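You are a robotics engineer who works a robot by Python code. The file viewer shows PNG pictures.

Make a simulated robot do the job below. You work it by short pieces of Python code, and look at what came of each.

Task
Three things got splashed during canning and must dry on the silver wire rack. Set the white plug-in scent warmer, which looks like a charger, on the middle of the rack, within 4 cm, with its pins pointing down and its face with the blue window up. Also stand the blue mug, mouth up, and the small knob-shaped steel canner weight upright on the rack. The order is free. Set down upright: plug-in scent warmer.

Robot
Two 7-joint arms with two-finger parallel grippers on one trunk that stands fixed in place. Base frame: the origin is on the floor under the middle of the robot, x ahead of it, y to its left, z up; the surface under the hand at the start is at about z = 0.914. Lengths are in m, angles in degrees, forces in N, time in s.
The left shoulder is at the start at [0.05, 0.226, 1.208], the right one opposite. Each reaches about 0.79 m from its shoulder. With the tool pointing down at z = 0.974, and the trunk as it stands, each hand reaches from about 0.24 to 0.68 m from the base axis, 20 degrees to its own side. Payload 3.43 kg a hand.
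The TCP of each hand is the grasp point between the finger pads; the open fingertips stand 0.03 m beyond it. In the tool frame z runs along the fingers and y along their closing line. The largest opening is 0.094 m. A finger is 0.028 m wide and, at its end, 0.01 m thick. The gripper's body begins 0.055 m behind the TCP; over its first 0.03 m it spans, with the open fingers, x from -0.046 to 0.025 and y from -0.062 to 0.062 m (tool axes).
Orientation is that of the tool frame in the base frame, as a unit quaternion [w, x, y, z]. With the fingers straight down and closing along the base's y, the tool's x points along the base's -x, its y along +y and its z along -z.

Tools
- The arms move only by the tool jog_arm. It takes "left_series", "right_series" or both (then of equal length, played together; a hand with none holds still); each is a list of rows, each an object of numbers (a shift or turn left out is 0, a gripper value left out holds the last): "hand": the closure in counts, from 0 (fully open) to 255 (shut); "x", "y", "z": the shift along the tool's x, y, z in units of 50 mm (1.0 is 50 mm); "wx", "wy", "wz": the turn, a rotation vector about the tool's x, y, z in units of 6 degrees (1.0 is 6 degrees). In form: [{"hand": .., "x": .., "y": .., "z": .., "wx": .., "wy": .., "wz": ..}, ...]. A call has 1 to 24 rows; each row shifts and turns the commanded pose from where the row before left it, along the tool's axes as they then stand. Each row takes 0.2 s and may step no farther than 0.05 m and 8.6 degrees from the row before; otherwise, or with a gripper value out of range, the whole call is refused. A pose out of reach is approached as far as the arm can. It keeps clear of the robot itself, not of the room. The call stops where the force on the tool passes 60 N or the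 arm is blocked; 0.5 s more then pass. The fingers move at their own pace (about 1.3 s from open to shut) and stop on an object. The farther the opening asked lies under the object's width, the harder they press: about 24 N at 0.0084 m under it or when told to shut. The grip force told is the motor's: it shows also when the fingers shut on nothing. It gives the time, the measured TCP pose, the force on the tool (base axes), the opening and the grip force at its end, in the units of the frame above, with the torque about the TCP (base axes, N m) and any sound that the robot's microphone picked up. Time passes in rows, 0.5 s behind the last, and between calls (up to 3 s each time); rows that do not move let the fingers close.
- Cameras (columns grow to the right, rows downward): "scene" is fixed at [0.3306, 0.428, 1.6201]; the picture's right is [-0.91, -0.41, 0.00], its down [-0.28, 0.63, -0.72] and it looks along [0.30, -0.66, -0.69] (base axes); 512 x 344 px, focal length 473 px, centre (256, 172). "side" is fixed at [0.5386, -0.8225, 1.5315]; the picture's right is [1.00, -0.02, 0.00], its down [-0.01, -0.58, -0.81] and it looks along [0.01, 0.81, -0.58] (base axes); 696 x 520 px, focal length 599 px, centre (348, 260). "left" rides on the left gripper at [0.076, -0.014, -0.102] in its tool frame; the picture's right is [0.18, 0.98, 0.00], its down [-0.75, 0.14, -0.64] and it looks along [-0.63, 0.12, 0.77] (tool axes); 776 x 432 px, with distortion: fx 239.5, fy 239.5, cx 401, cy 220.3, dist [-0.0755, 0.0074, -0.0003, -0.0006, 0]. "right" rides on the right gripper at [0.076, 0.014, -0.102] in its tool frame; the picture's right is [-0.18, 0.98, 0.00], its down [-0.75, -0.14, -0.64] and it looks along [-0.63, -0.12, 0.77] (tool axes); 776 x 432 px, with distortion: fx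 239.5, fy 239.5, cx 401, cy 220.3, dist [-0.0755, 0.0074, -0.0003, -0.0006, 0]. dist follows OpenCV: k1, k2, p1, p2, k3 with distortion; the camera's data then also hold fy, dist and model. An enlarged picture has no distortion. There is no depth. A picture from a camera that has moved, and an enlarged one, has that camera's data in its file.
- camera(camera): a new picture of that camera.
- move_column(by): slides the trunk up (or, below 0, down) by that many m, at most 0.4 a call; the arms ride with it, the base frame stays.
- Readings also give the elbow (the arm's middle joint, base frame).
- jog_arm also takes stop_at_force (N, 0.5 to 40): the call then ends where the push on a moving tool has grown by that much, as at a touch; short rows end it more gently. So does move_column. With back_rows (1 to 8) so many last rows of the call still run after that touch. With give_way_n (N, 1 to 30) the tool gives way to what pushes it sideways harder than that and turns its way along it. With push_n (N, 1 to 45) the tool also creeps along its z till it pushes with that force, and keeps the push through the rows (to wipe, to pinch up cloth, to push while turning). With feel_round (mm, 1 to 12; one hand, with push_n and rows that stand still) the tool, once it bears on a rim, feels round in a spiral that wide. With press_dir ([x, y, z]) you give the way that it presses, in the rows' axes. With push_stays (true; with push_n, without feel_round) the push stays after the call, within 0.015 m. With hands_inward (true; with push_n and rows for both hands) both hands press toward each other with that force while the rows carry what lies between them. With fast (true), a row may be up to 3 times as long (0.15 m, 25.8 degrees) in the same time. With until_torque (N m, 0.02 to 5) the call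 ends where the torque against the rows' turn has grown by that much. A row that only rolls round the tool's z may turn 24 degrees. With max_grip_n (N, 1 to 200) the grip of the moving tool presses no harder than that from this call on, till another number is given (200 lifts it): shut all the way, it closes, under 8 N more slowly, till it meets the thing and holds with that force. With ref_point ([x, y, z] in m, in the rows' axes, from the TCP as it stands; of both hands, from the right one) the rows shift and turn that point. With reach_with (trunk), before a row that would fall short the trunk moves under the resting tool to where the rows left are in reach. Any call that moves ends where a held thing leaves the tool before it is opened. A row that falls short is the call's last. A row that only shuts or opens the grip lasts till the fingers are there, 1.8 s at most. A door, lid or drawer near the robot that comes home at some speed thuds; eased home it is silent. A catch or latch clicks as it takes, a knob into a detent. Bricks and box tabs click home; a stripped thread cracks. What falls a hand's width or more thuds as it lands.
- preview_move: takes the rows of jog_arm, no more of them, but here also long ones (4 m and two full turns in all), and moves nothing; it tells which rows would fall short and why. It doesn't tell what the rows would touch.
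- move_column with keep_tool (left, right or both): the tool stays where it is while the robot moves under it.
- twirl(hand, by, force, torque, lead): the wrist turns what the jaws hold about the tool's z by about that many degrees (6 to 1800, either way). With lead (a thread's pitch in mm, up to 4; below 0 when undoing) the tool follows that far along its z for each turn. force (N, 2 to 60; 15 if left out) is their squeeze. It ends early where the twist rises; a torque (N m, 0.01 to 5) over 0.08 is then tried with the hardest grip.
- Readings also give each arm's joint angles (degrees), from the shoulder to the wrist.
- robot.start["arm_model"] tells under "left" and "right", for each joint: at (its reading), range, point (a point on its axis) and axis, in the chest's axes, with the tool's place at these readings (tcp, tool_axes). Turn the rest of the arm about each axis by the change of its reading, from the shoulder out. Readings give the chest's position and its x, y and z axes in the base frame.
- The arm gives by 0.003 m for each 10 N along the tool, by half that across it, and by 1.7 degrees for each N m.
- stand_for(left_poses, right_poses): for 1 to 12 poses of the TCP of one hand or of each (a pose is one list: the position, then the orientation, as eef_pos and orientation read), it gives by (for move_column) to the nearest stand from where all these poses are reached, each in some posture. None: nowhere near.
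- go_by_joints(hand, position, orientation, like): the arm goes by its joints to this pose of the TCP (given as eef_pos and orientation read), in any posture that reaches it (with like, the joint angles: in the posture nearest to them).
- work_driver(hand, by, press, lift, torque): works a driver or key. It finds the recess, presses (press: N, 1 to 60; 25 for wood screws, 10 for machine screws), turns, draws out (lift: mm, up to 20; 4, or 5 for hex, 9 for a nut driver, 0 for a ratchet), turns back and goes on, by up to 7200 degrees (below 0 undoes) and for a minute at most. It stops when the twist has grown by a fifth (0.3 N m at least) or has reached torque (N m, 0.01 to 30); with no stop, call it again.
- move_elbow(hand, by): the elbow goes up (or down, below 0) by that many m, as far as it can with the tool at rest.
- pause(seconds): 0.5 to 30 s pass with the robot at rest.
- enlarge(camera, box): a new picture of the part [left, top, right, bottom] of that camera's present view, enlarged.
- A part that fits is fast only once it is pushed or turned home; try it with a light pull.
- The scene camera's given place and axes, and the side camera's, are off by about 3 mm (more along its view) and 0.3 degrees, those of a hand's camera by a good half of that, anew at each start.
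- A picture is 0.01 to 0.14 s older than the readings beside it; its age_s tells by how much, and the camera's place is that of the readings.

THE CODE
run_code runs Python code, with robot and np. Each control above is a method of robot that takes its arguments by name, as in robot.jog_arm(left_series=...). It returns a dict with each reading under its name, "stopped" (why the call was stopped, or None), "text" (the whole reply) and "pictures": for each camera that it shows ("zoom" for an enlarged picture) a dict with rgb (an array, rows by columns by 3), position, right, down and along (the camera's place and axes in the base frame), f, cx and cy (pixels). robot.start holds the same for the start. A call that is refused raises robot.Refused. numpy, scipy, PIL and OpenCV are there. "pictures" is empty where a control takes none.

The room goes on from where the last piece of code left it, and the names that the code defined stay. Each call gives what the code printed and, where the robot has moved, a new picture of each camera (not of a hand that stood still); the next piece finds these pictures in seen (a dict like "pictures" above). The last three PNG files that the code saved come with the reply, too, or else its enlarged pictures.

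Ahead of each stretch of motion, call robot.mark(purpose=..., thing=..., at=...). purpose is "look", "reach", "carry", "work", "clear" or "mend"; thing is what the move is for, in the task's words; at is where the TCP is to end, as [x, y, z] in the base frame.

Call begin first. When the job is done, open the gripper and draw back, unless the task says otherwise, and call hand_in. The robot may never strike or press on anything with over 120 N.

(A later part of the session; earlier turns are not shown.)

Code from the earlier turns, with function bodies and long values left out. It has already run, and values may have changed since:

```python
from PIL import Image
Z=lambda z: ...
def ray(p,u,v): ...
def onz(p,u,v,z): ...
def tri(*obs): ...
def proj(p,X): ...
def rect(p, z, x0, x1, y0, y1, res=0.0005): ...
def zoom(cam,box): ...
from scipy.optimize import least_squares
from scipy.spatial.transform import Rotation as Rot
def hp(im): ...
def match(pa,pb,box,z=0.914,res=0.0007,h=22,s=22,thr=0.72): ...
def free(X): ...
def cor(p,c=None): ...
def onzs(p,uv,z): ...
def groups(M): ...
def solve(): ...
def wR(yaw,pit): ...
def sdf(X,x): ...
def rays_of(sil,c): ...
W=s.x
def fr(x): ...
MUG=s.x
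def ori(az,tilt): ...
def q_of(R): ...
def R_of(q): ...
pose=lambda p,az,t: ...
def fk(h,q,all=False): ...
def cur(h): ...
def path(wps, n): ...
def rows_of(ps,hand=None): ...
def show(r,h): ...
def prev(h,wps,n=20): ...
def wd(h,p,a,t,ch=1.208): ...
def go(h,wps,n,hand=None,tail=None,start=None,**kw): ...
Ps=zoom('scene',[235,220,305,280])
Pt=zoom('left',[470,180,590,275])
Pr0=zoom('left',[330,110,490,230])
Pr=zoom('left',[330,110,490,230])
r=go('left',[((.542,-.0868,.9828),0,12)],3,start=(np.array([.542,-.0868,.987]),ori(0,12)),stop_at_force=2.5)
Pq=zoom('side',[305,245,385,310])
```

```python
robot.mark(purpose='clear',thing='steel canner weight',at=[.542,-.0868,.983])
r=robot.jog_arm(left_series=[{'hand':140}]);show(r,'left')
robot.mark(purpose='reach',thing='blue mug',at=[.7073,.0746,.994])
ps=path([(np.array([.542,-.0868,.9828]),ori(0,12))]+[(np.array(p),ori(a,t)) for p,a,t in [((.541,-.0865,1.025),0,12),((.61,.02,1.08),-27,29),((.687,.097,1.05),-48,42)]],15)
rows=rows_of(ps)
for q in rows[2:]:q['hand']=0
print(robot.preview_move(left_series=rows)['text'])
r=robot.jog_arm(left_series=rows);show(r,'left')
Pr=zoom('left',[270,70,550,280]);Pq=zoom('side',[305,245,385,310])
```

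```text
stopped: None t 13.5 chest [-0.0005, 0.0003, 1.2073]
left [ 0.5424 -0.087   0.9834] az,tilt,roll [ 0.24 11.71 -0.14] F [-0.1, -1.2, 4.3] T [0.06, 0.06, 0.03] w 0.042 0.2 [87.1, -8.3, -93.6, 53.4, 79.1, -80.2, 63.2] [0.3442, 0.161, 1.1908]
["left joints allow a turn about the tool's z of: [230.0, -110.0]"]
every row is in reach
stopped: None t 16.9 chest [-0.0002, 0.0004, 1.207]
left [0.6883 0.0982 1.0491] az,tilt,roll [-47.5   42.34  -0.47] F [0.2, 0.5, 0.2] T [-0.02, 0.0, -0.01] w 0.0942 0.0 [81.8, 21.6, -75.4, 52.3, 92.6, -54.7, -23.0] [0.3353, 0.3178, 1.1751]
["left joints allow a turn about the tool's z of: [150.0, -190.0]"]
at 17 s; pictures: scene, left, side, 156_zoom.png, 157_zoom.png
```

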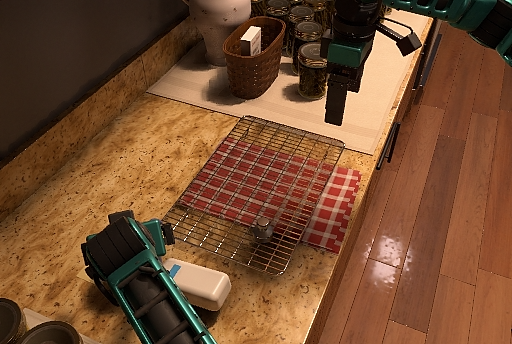

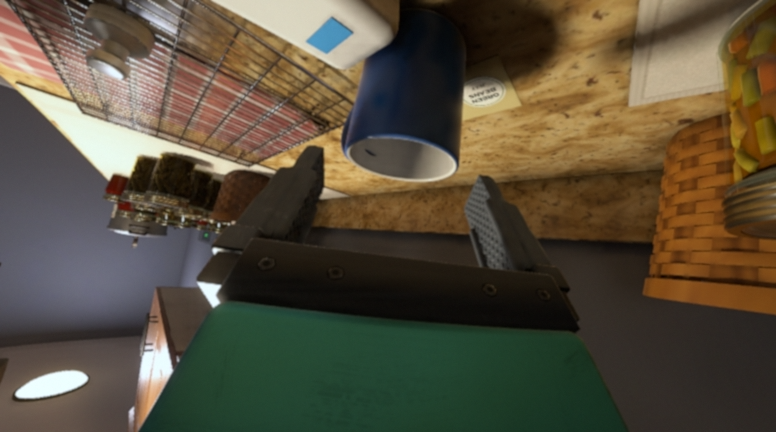

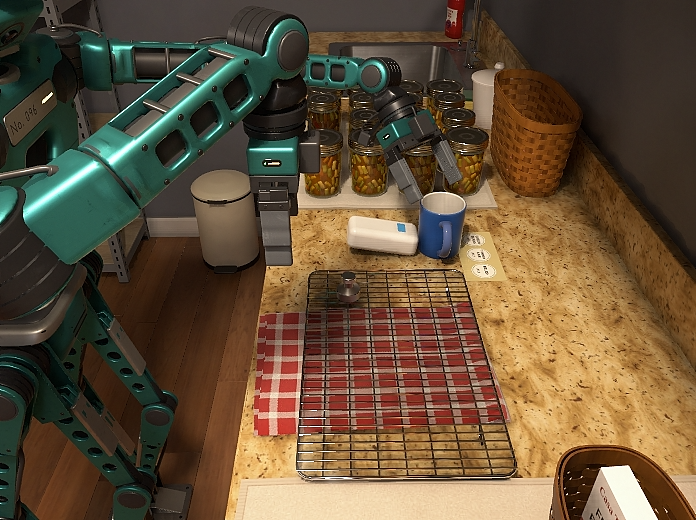

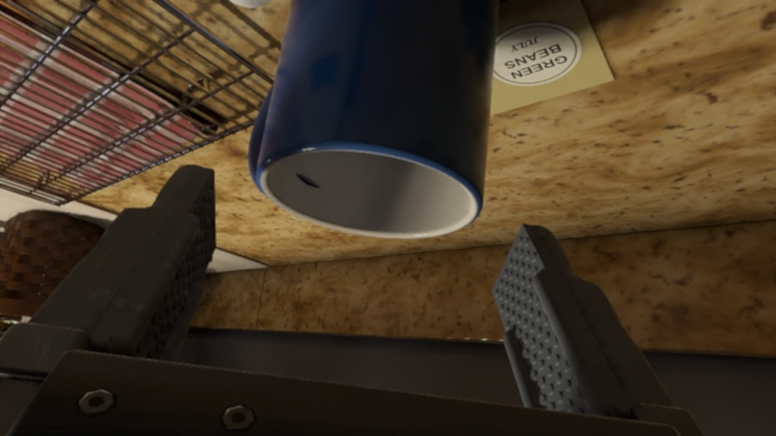

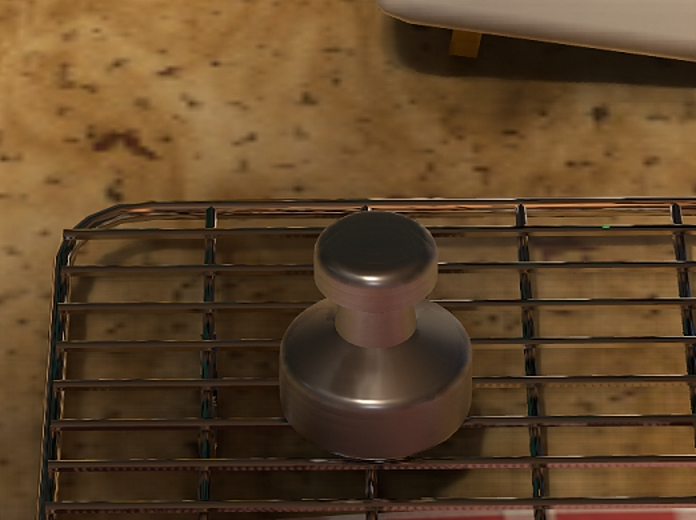

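```python
pts=[(261,178),(290,155),(340,148),(400,157),(455,180),(478,208),(455,230),(400,238),(330,226),(280,203)]
s=least_squares(lambda x:[np.linalg.norm(onz(cor(Pr),u,v,x[2])[:2]-x[:2])-.0377 for u,v in pts],[.71,.07,1.009]);print(s.x,np.abs(s.fun).max())
p,R=cur('left');print('in tool',R.inv().apply(s.x-p),R.inv().apply(MUG[:3]-p))
Ps=zoom('scene',[230,200,300,255])
Pu=zoom('side',[345,90,505,270])
```

```text
[0.7128 0.0699 1.0102] 0.0012239646394414522
in tool [-0.0015 -0.0007  0.054 ] [ 0.0002 -0.0015  0.0532]
at 17 s; pictures: 159_zoom.png, 160_zoom.png
```

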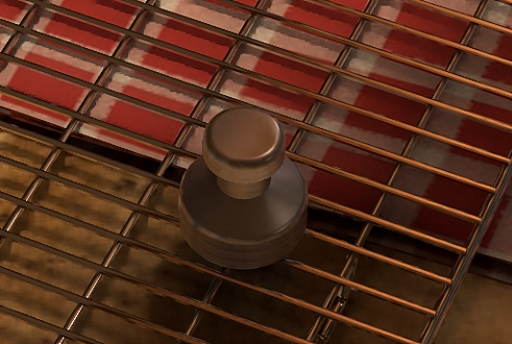

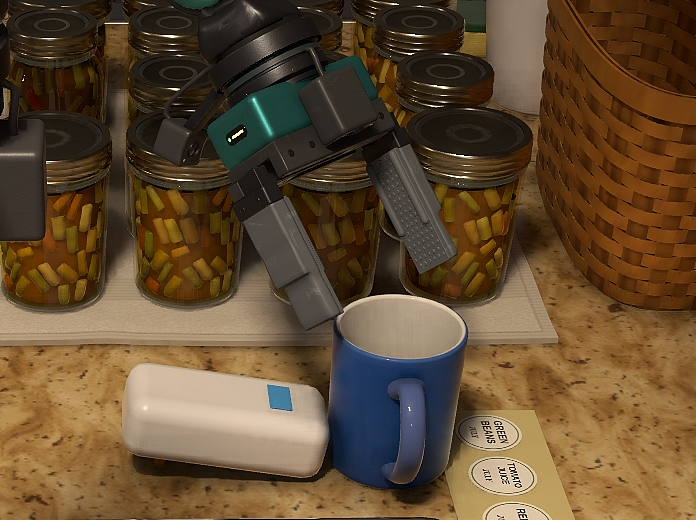

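```python
print('weight',tri((cor(Ps),243,132),(cor(Pq),376,243)))
r=go('left',[((.7077,.0746,.994),-48,42)],6,start=(np.array([.6876,.0976,1.0496]),ori(-47.7,42.2)*Rot.from_euler('X',0,degrees=True)))
Pu=zoom('side',[375,150,505,270]);Pr=zoom('left',[270,70,550,280])
```

```text
weight (array([ 0.5465, -0.0827,  0.9717]), [0.0002, 0.0002])
stopped: None t 18.4 chest [-0.0002, 0.0003, 1.207]
left [0.7075 0.074  0.9926] az,tilt,roll [-48.23  41.71  -0.33] F [0.9, -0.6, 0.1] T [0.02, 0.03, 0.01] w 0.0942 0.1 [77.8, 11.4, -73.6, 36.1, 93.2, -51.5, -32.9] [0.3468, 0.268, 1.1475]
["left joints allow a turn about the tool's z of: [140.0, -200.0]"]
at 18 s; pictures: scene, left, side, 163_zoom.png, 164_zoom.png
```

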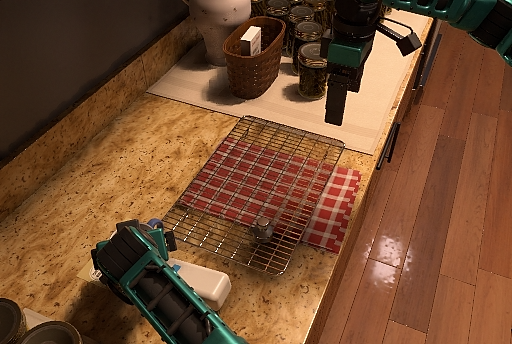

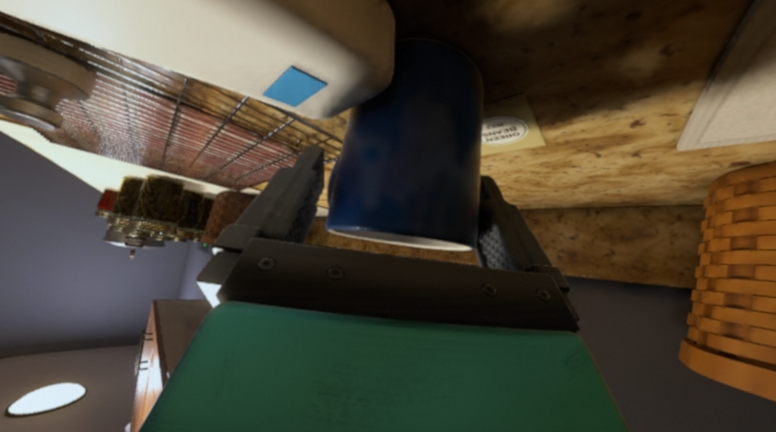

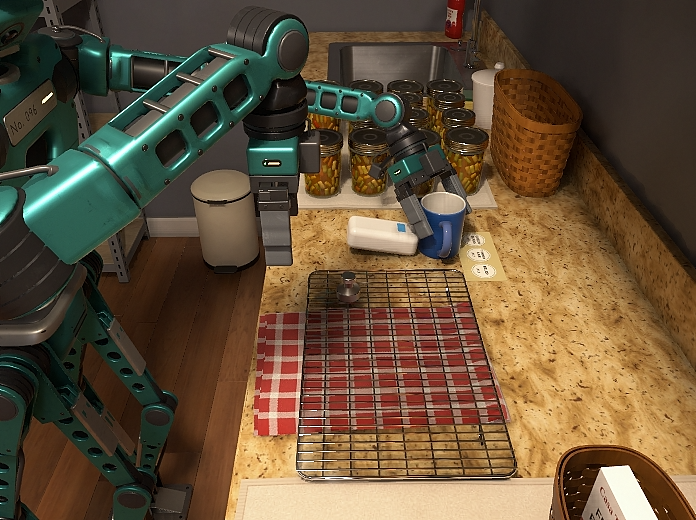

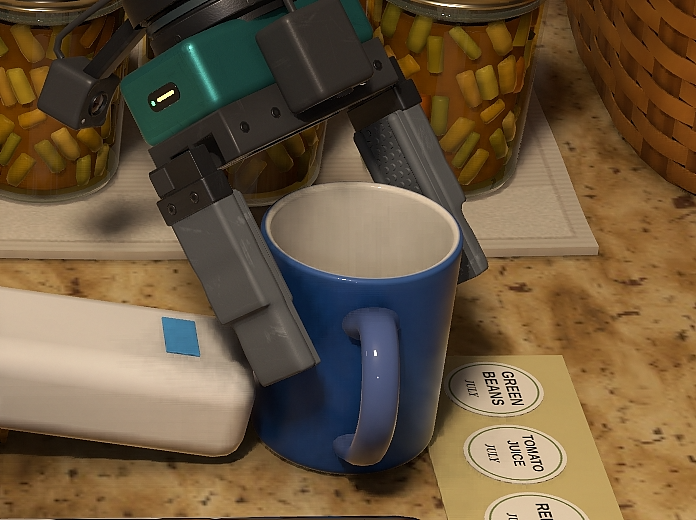

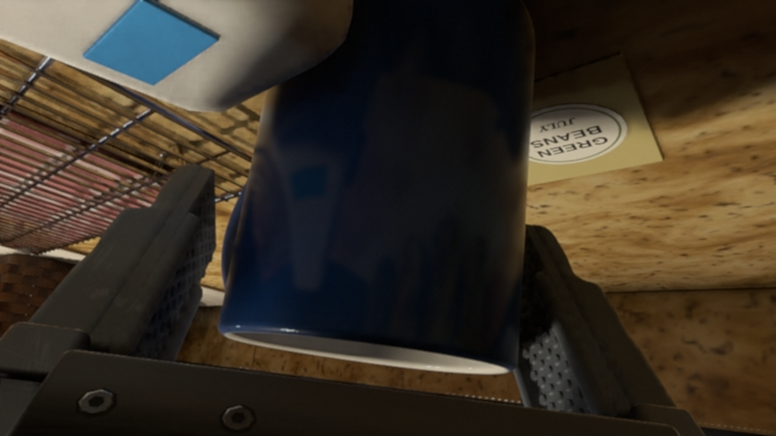

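```python
r=robot.jog_arm(left_series=[{'hand':255}]);show(r,'left')
Pr0=zoom('left',[270,10,550,280])
robot.mark(purpose='carry',thing='blue mug',at=[.663,-.091,1.012])
if .074<r['left_gripper_width']<.082:
    r=go('left',[((.7095,.0735,1.012),-48,42),((.710,.066,1.032),-47,42)],4,start=(np.array([.7076,.0744,.9935]),ori(-48.1,41.9)))
Pr=zoom('left',[270,10,550,280]);Pu=zoom('side',[375,150,505,270])
Image.fromarray(np.vstack([Pr0['rgb'],Pr['rgb']])).save('l.png');Image.fromarray(Pu['rgb']).save('r.png')
```

```text
stopped: None t 19.7 chest [-0.0003, 0.0005, 1.207]
left [0.7072 0.0744 0.9929] az,tilt,roll [-48.07  41.89  -0.18] F [0.9, 1.3, 2.4] T [-0.06, 0.04, -0.01] w 0.0839 23.4 [77.8, 11.4, -73.5, 36.1, 93.1, -51.4, -32.9] [0.3468, 0.268, 1.1475]
["left joints allow a turn about the tool's z of: [140.0, -200.0]"]
at 20 s; pictures: scene, left, side, l.png, r.png
```

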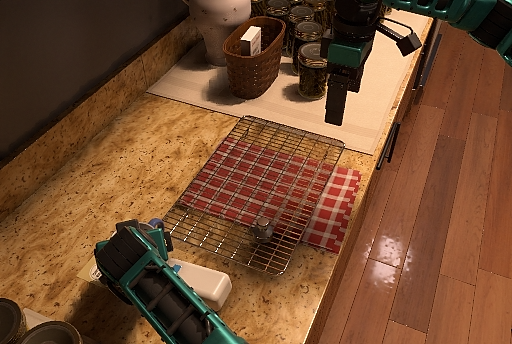

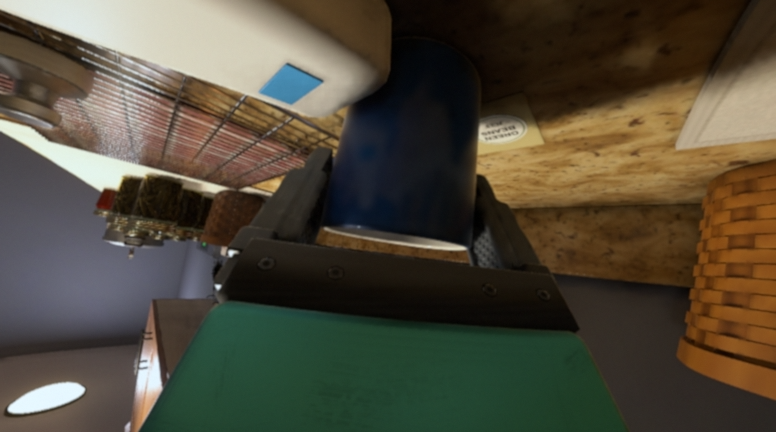

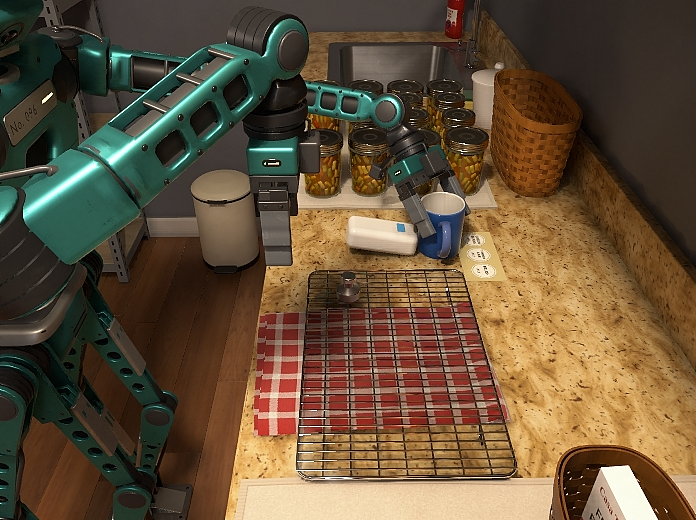

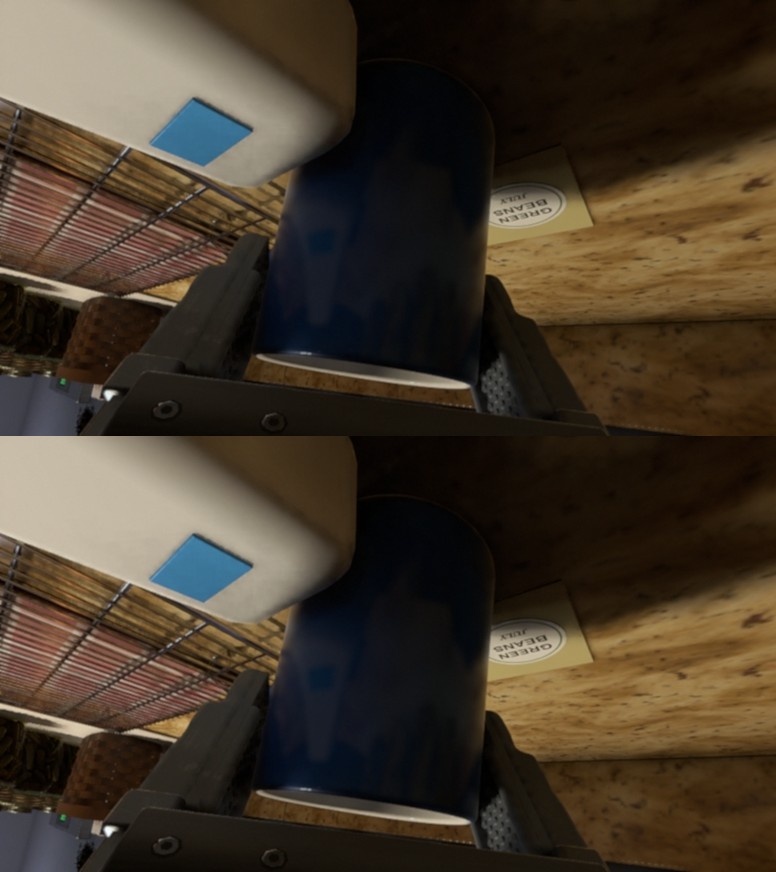

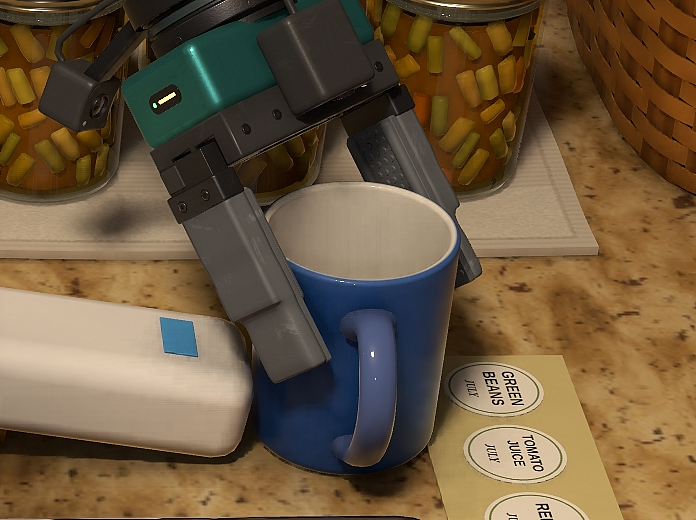

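```python
r=go('left',[((.7095,.0735,1.008),-48,42),((.710,.069,1.022),-47.5,42)],4,start=(np.array([.7075,.0743,.9932]),ori(-48.1,41.9)))
Pr=zoom('left',[270,10,550,280]);Pu=zoom('side',[375,150,505,270])
Image.fromarray(np.vstack([Pr0['rgb'],Pr['rgb']])).save('l.png');Image.fromarray(Pu['rgb']).save('r.png')
```

```text
stopped: None t 20.8 chest [0.0, 0.0003, 1.2074]
left [0.7099 0.0688 1.0205] az,tilt,roll [-47.59  42.04  -0.43] F [-0.2, 0.4, -3.5] T [0.02, 0.0, 0.0] w 0.0839 23.8 [81.1, 11.2, -75.9, 36.3, 95.1, -52.5, -30.6] [0.347, 0.2659, 1.1665]
["left joints allow a turn about the tool's z of: [140.0, -200.0]"]
at 21 s; pictures: scene, left, side, l.png, r.png
```

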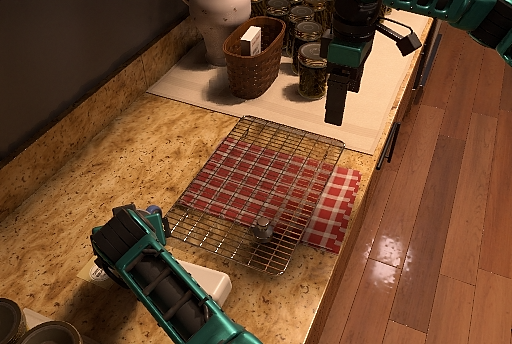

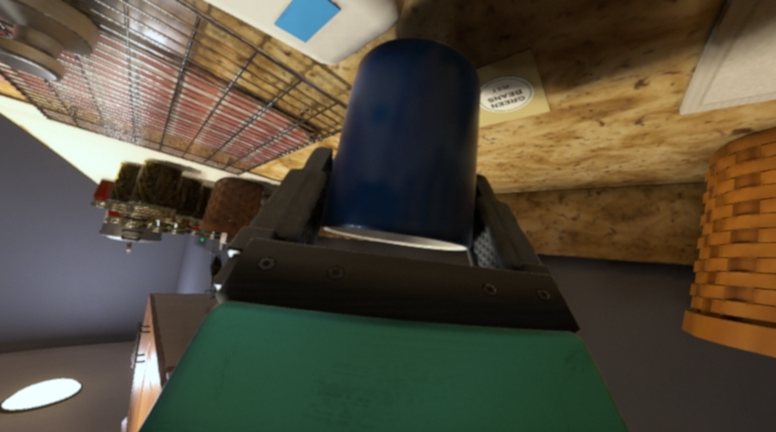

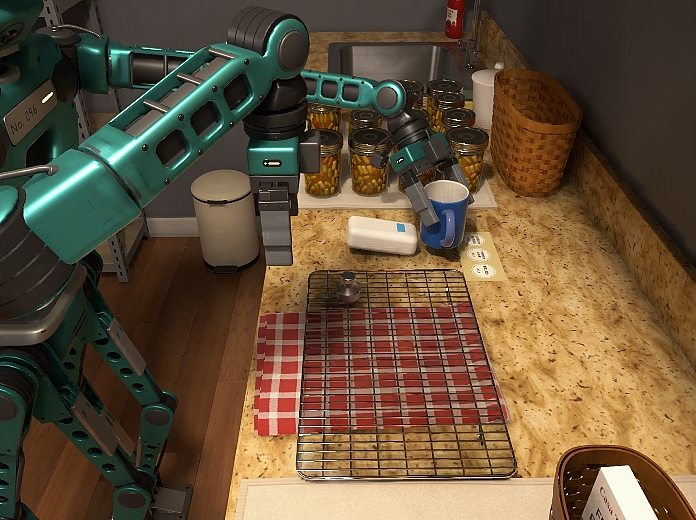

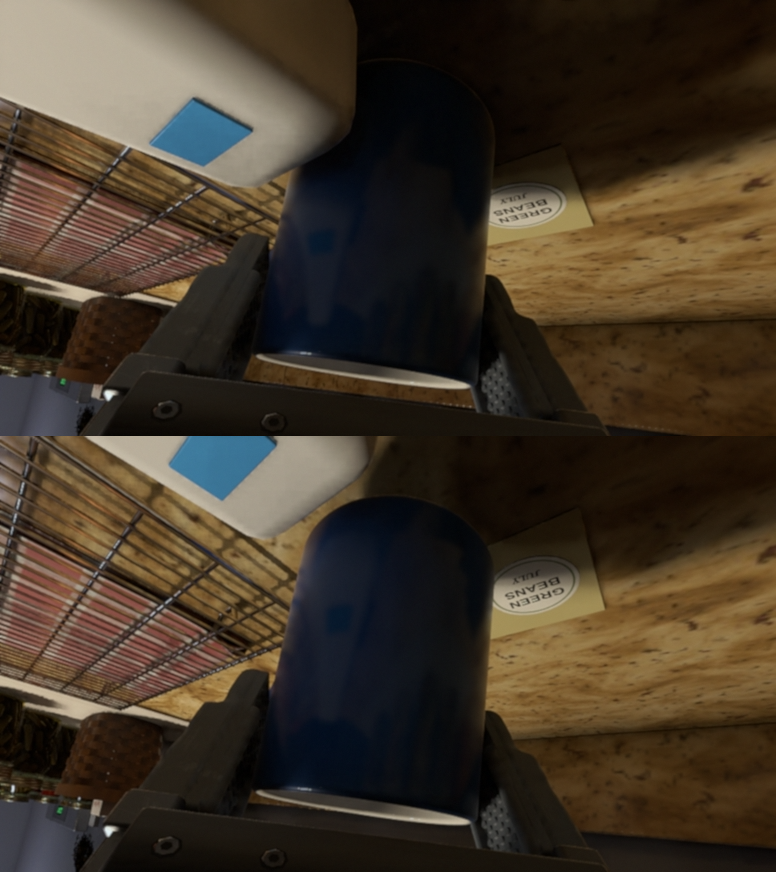

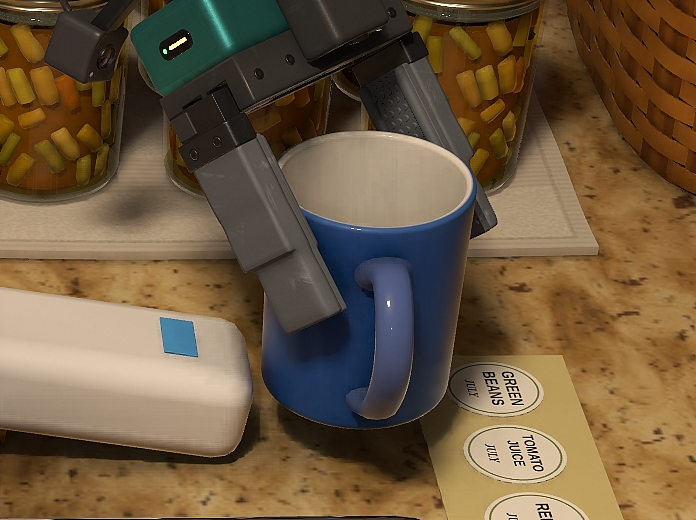

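```python
robot.mark(purpose='carry',thing='blue mug',at=[.666,-.089,1.011])
r=go('left',[((.703,.01,1.04),-39,42),((.672,-.074,1.036),-24,42),((.666,-.089,1.018),-22,42)],10,start=(np.array([.710,.069,1.0215]),ori(-47.5,42)))
if r and not r['stopped']:
    r=go('left',[((.666,-.089,1.0095),-22,42)],5,start=(np.array([.666,-.089,1.018]),ori(-22,42)),stop_at_force=3)
Pr=zoom('left',[270,10,550,280]);Pu=zoom('side',[370,205,500,320])
```

```text
stopped: None t 23.2 chest [0.0008, 0.0001, 1.2065]
left [ 0.6667 -0.0877  1.0187] az,tilt,roll [-22.52  41.92   0.1 ] F [-0.2, 0.2, -3.2] T [0.04, -0.01, 0.01] w 0.0839 24.1 [86.5, -5.6, -94.0, 45.6, 64.8, -49.6, 39.2] [0.3507, 0.1763, 1.1866]
["left joints allow a turn about the tool's z of: [210.0, -140.0]"]
stopped: None t 24.7 chest [0.0005, 0.0003, 1.2065]
left [ 0.6646 -0.0907  1.0114] az,tilt,roll [-22.06  41.9   -0.07] F [0.3, -0.2, -0.6] T [0.0, -0.01, -0.01] w 0.0839 23.5 [85.6, -6.2, -94.1, 44.7, 64.2, -49.1, 39.7] [0.347, 0.1722, 1.1799]
["left joints allow a turn about the tool's z of: [210.0, -140.0]"]
at 25 s; pictures: scene, left, side, 180_zoom.png, 181_zoom.png
```

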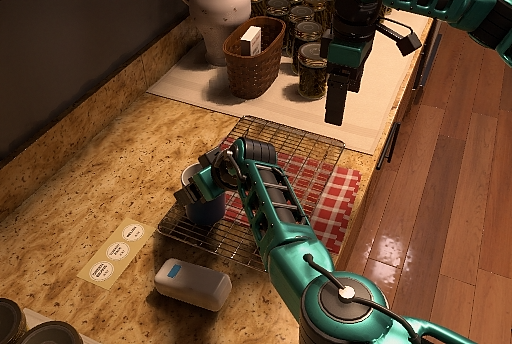

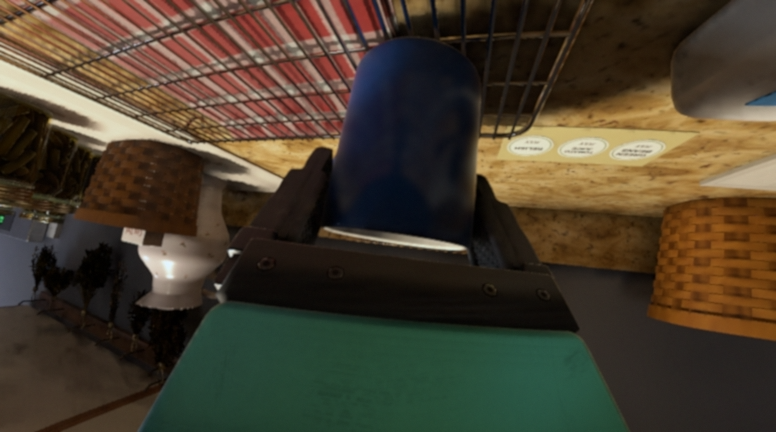

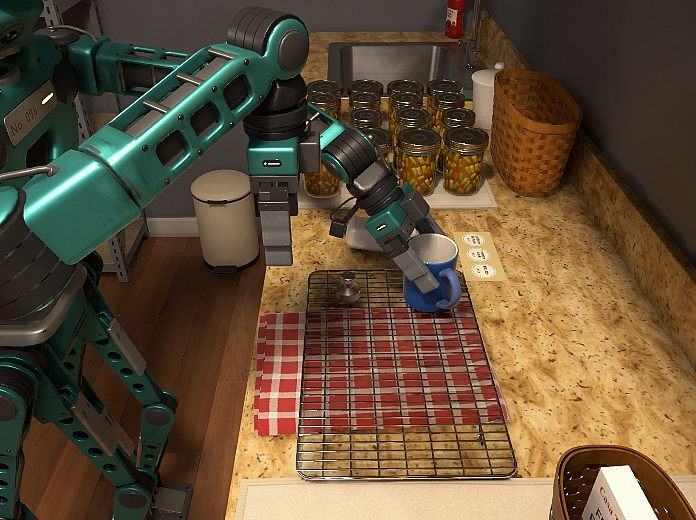

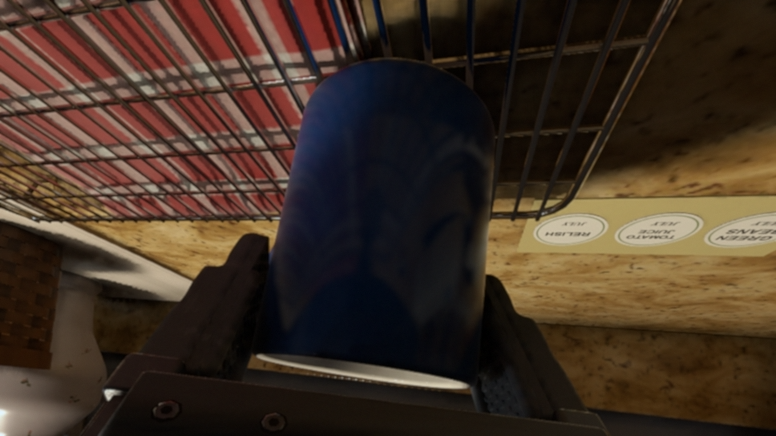

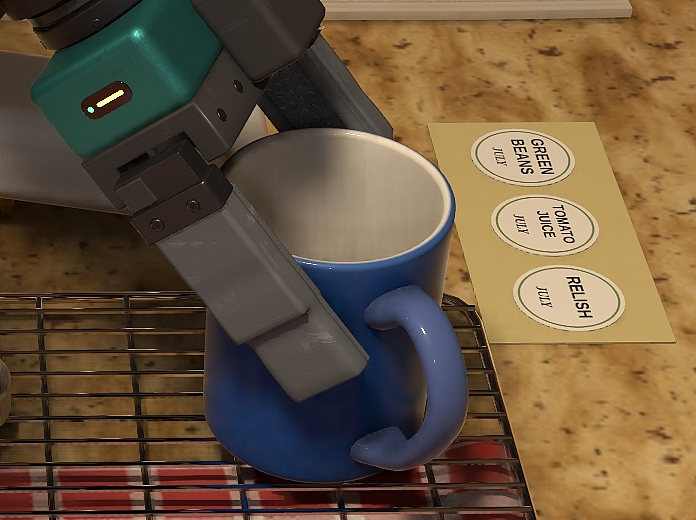

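```python
robot.mark(purpose='clear',thing='blue mug',at=[.43,.29,1.14])
r=robot.jog_arm(left_series=[{'hand':0}]);show(r,'left')
r=go('left',[((.628,-.0736,1.066),-22,42),((.53,.09,1.125),-17,37),((.43,.29,1.14),-10,30)],16,start=(np.array([.666,-.089,1.0098]),ori(-22,42)))
P3b=zoom('side',[335,200,435,275]);Pgb=zoom('scene',[120,250,290,344]);Pu=zoom('side',[290,220,520,400])
```

```text
stopped: None t 25.2 chest [0.0005, 0.0002, 1.2065]
left [ 0.6656 -0.0897  1.0108] az,tilt,roll [-21.92  41.91  -0.12] F [-0.4, -0.4, 0.6] T [-0.04, -0.03, 0.02] w 0.0941 0.0 [85.5, -6.2, -94.2, 44.7, 64.2, -49.0, 39.8] [0.347, 0.1722, 1.1799]
["left joints allow a turn about the tool's z of: [210.0, -140.0]"]
stopped: None t 28.8 chest [-0.0005, -0.0005, 1.2074]
left [0.4292 0.2896 1.1402] az,tilt,roll [-9.91 29.79 -0.21] F [0.8, -0.1, -0.6] T [0.02, 0.0, -0.03] w 0.0941 0.1 [108.2, 75.8, -89.3, 124.6, 85.4, -79.3, 40.1] [0.138, 0.5154, 1.2388]
["left joints allow a turn about the tool's z of: [210.0, -130.0]"]
at 29 s; pictures: scene, left, side, 186_zoom.png, 187_zoom.png, 188_zoom.png
```

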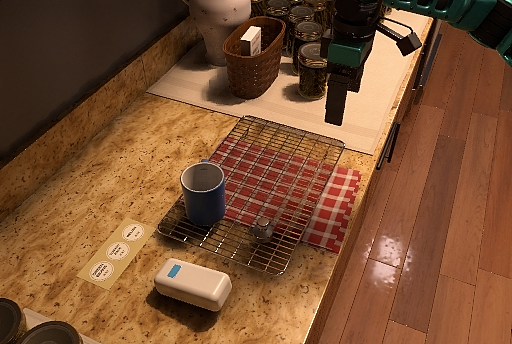

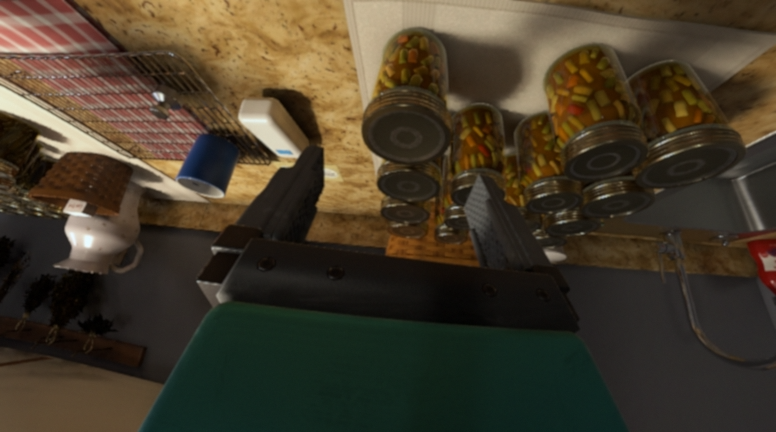

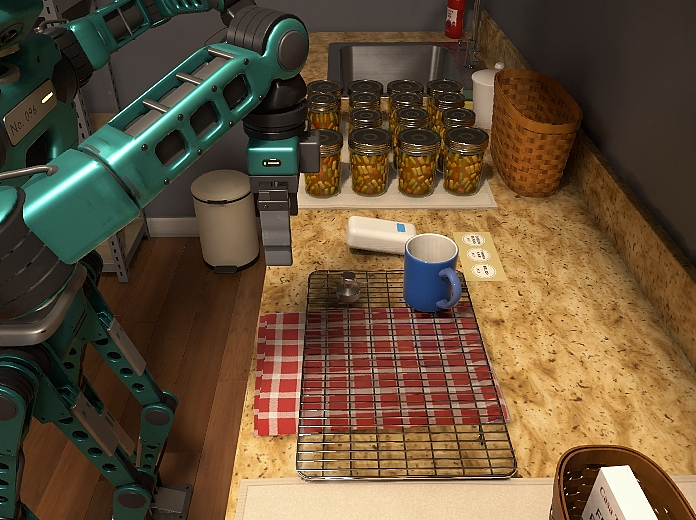

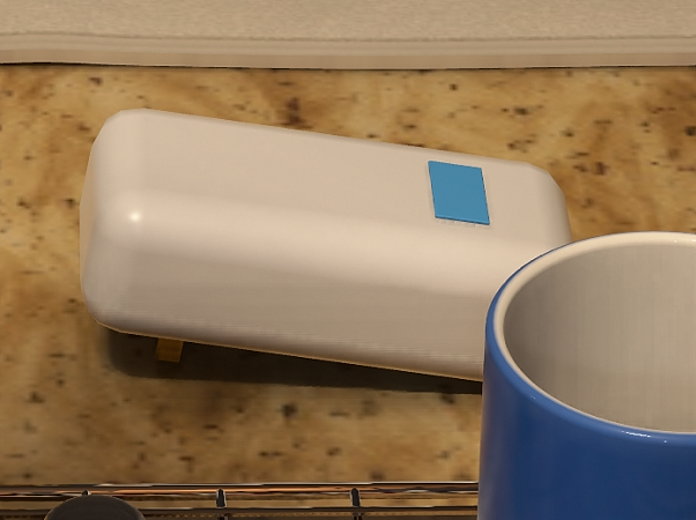

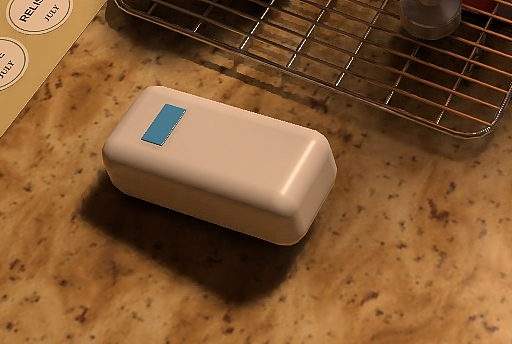

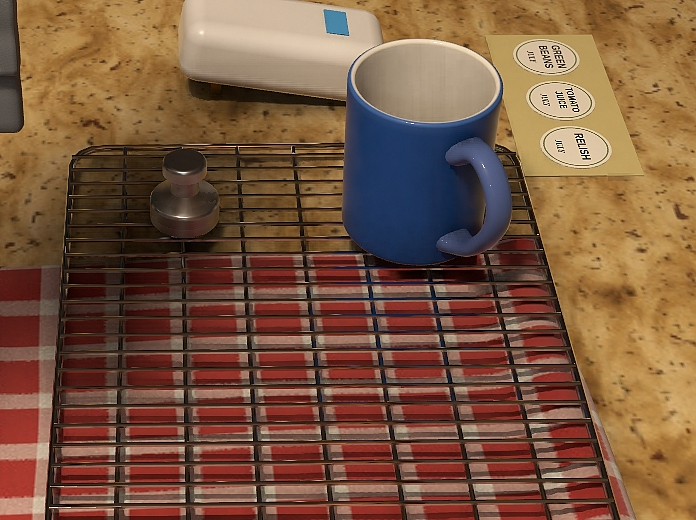

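```python
robot.mark(purpose='reach',thing='plug-in scent warmer',at=[.6021,.0688,.961])
r=go('right',[((.555,.02,1.09),0,15),((.586,.0685,1.015),0,19),((.6021,.0688,.961),0,19)],16,start=(np.array([.4686,-.2385,1.1757]),ori(0,0)))
Pr=zoom('right',[270,40,550,260]);Pu=zoom('side',[320,170,450,280])
```

```text
stopped: None t 32.3 chest [-0.0009, 0.0015, 1.208]
right [0.6009 0.0696 0.9597] az,tilt,roll [-0.12 19.    0.02] F [-0.3, -0.7, -0.3] T [0.01, 0.01, 0.0] w 0.0942 0.0 [85.6, -11.4, -98.9, 40.0, -102.4, 70.1, -124.5] [0.3426, -0.1448, 1.1832]
["right joints allow a turn about the tool's z of: [300.0, -40.0]"]
at 32 s; pictures: scene, right, side, 192_zoom.png, 193_zoom.png
```

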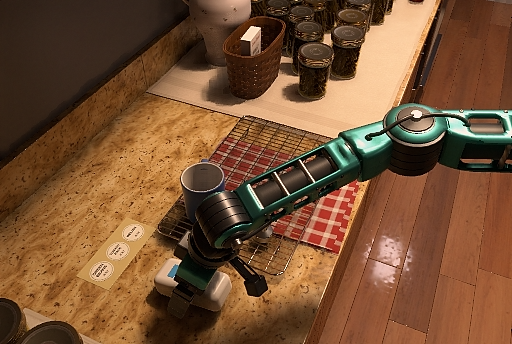

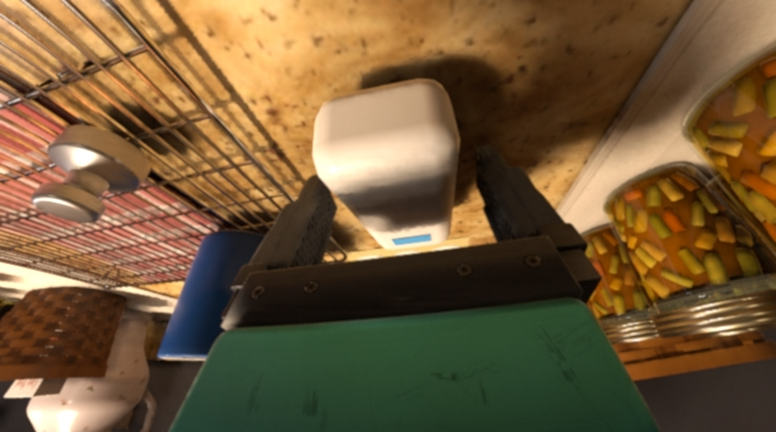

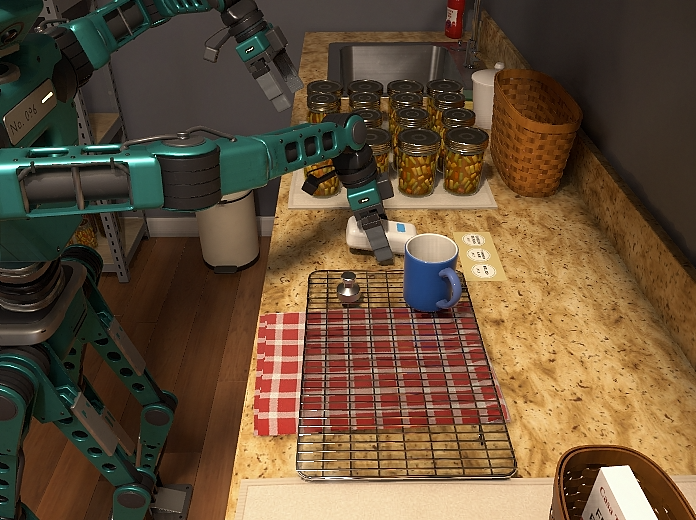

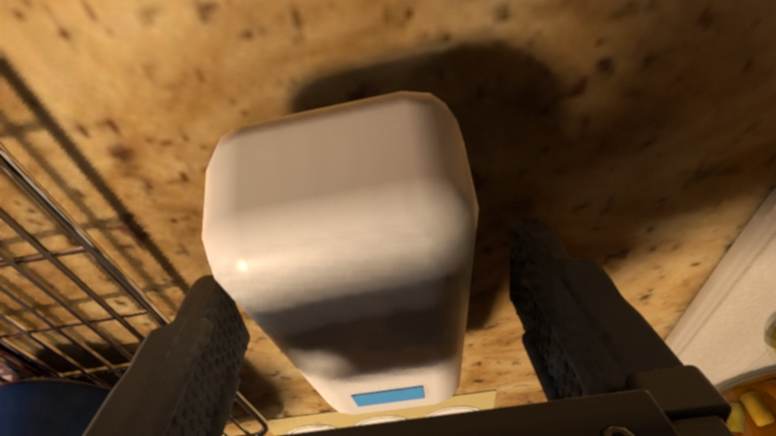

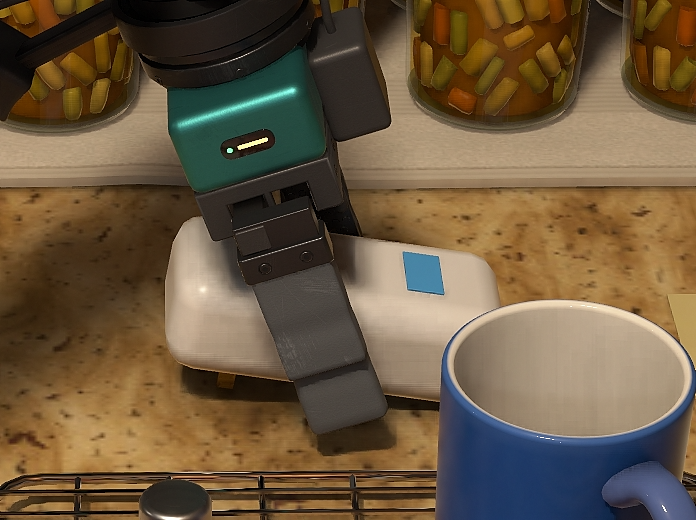

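```python
pts=[(402,91),(432,94),(458,122),(478,208),(470,300),(459,385),(440,403),(352,415),(330,404),(260,325),(213,272),(202,235),(206,175),(222,136),(310,111)]
RR=rays_of([(Pr,pts)],[.59,.068,.945])
s=least_squares(lambda x:np.r_[sdf(RR,np.r_[x,W[4:]]).min(1)*1000],W[:4],x_scale=[.001]*3+[1]);print(s.x,s.fun.std())
r=robot.jog_arm(right_series=[{'hand':255}],max_grip_n=200);show(r,'right')
Pr0=zoom('right',[270,40,550,260]);Pu=zoom('side',[320,170,450,280])
```

```text
[ 0.6063  0.0691  0.9448 -0.3254] 0.21608972319545772
stopped: None t 33.7 chest [-0.0009, 0.0014, 1.208]
right [0.6009 0.0695 0.9597] az,tilt,roll [-0.1 19.  -0.1] F [0.3, 1.1, -0.1] T [0.04, -0.04, -0.01] w 0.0621 24.1 [85.6, -11.4, -99.0, 40.0, -102.4, 70.1, -124.5] [0.3426, -0.1448, 1.1832]
["right joints allow a turn about the tool's z of: [300.0, -40.0]"]
at 34 s; pictures: scene, right, side, 196_zoom.png, 197_zoom.png
```

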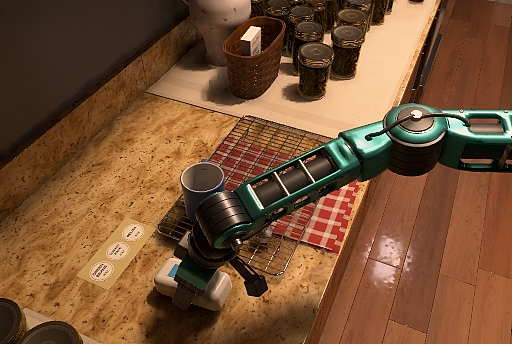

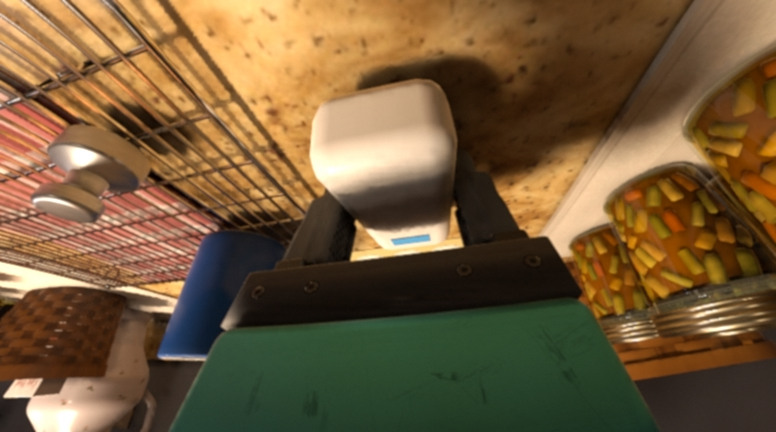

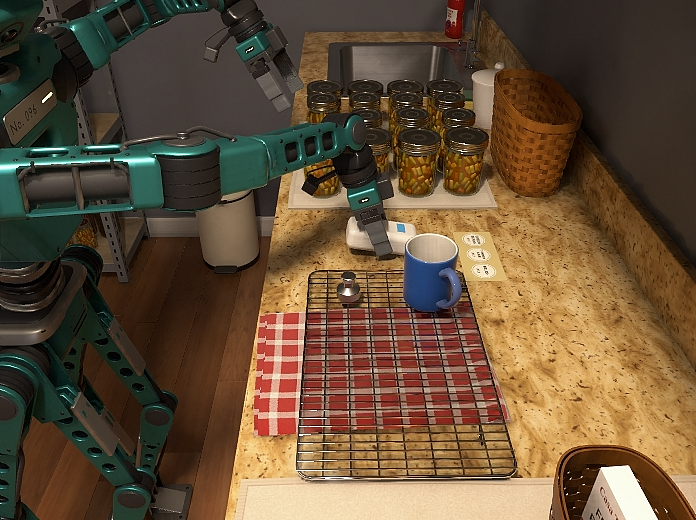

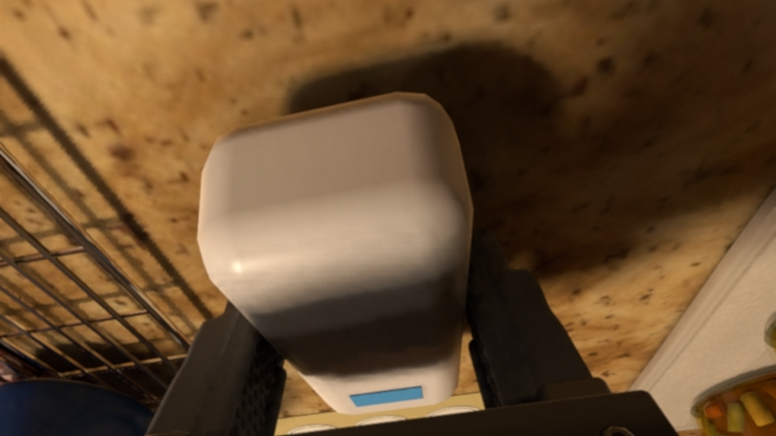

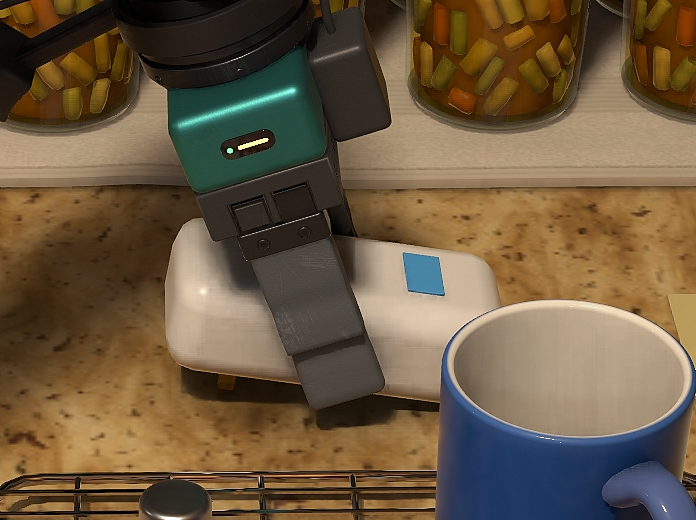

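```python
def win(p):
    a=p['rgb'].astype(float);m=(a[...,2]>a[...,0]*1.25+8);m[:360]=0;m[:,:330]=0;m[:,450:]=0
    v,u=np.nonzero(m);return np.array([u.mean(),v.mean(),len(u)]) if len(u) else np.zeros(3)
robot.mark(purpose='carry',thing='plug-in scent warmer',at=[.593,-.2116,.968])
r=go('right',[((.598,.066,.995),0,23)],4,start=(np.array([.6017,.069,.9604]),ori(-.1,19)))
Pr=zoom('right',[270,40,550,260]);print(win(Pr0),win(Pr))
if r and not r['stopped'] and np.abs(win(Pr0)-win(Pr))[:2].max()<3 and r['right_gripper_width']>.061:
    r=go('right',[((.568,.01,1.066),0,28.7),((.556,-.09,1.08),0,28.7),((.572,-.195,1.058),0,28.7),((.593,-.2116,.99),0,28.7)],16,start=(np.array([.598,.066,.995]),ori(0,23)))
Pr=zoom('right',[230,10,590,280]);Pu=zoom('side',[320,280,450,385])
```

```text
stopped: None t 35.0 chest [-0.0008, 0.0014, 1.208]
right [0.5978 0.0657 0.9953] az,tilt,roll [ 0.02 23.07 -0.12] F [-1.2, -0.8, -0.9] T [-0.02, -0.02, 0.0] w 0.0621 23.0 [90.1, -7.0, -99.4, 50.9, -104.5, 71.1, -117.8] [0.3492, -0.1673, 1.2047]
["right joints allow a turn about the tool's z of: [300.0, -50.0]"]
[387.0973 396.2329 730.    ] [386.9755 396.282  734.    ]
stopped: None t 38.7 chest [-0.0009, -0.0007, 1.2096]
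right [ 0.595  -0.2104  0.9906] az,tilt,roll [ 0.13 28.6  -0.03] F [0.1, 0.5, -1.0] T [-0.02, -0.02, -0.03] w 0.0621 23.8 [90.6, 40.9, -100.3, 88.3, -112.8, 62.0, -125.0] [0.2935, -0.4097, 1.2068]
["right joints allow a turn about the tool's z of: [330.0, -50.0]"]
at 39 s; pictures: scene, right, side, 201_zoom.png, 204_zoom.png, 205_zoom.png
```

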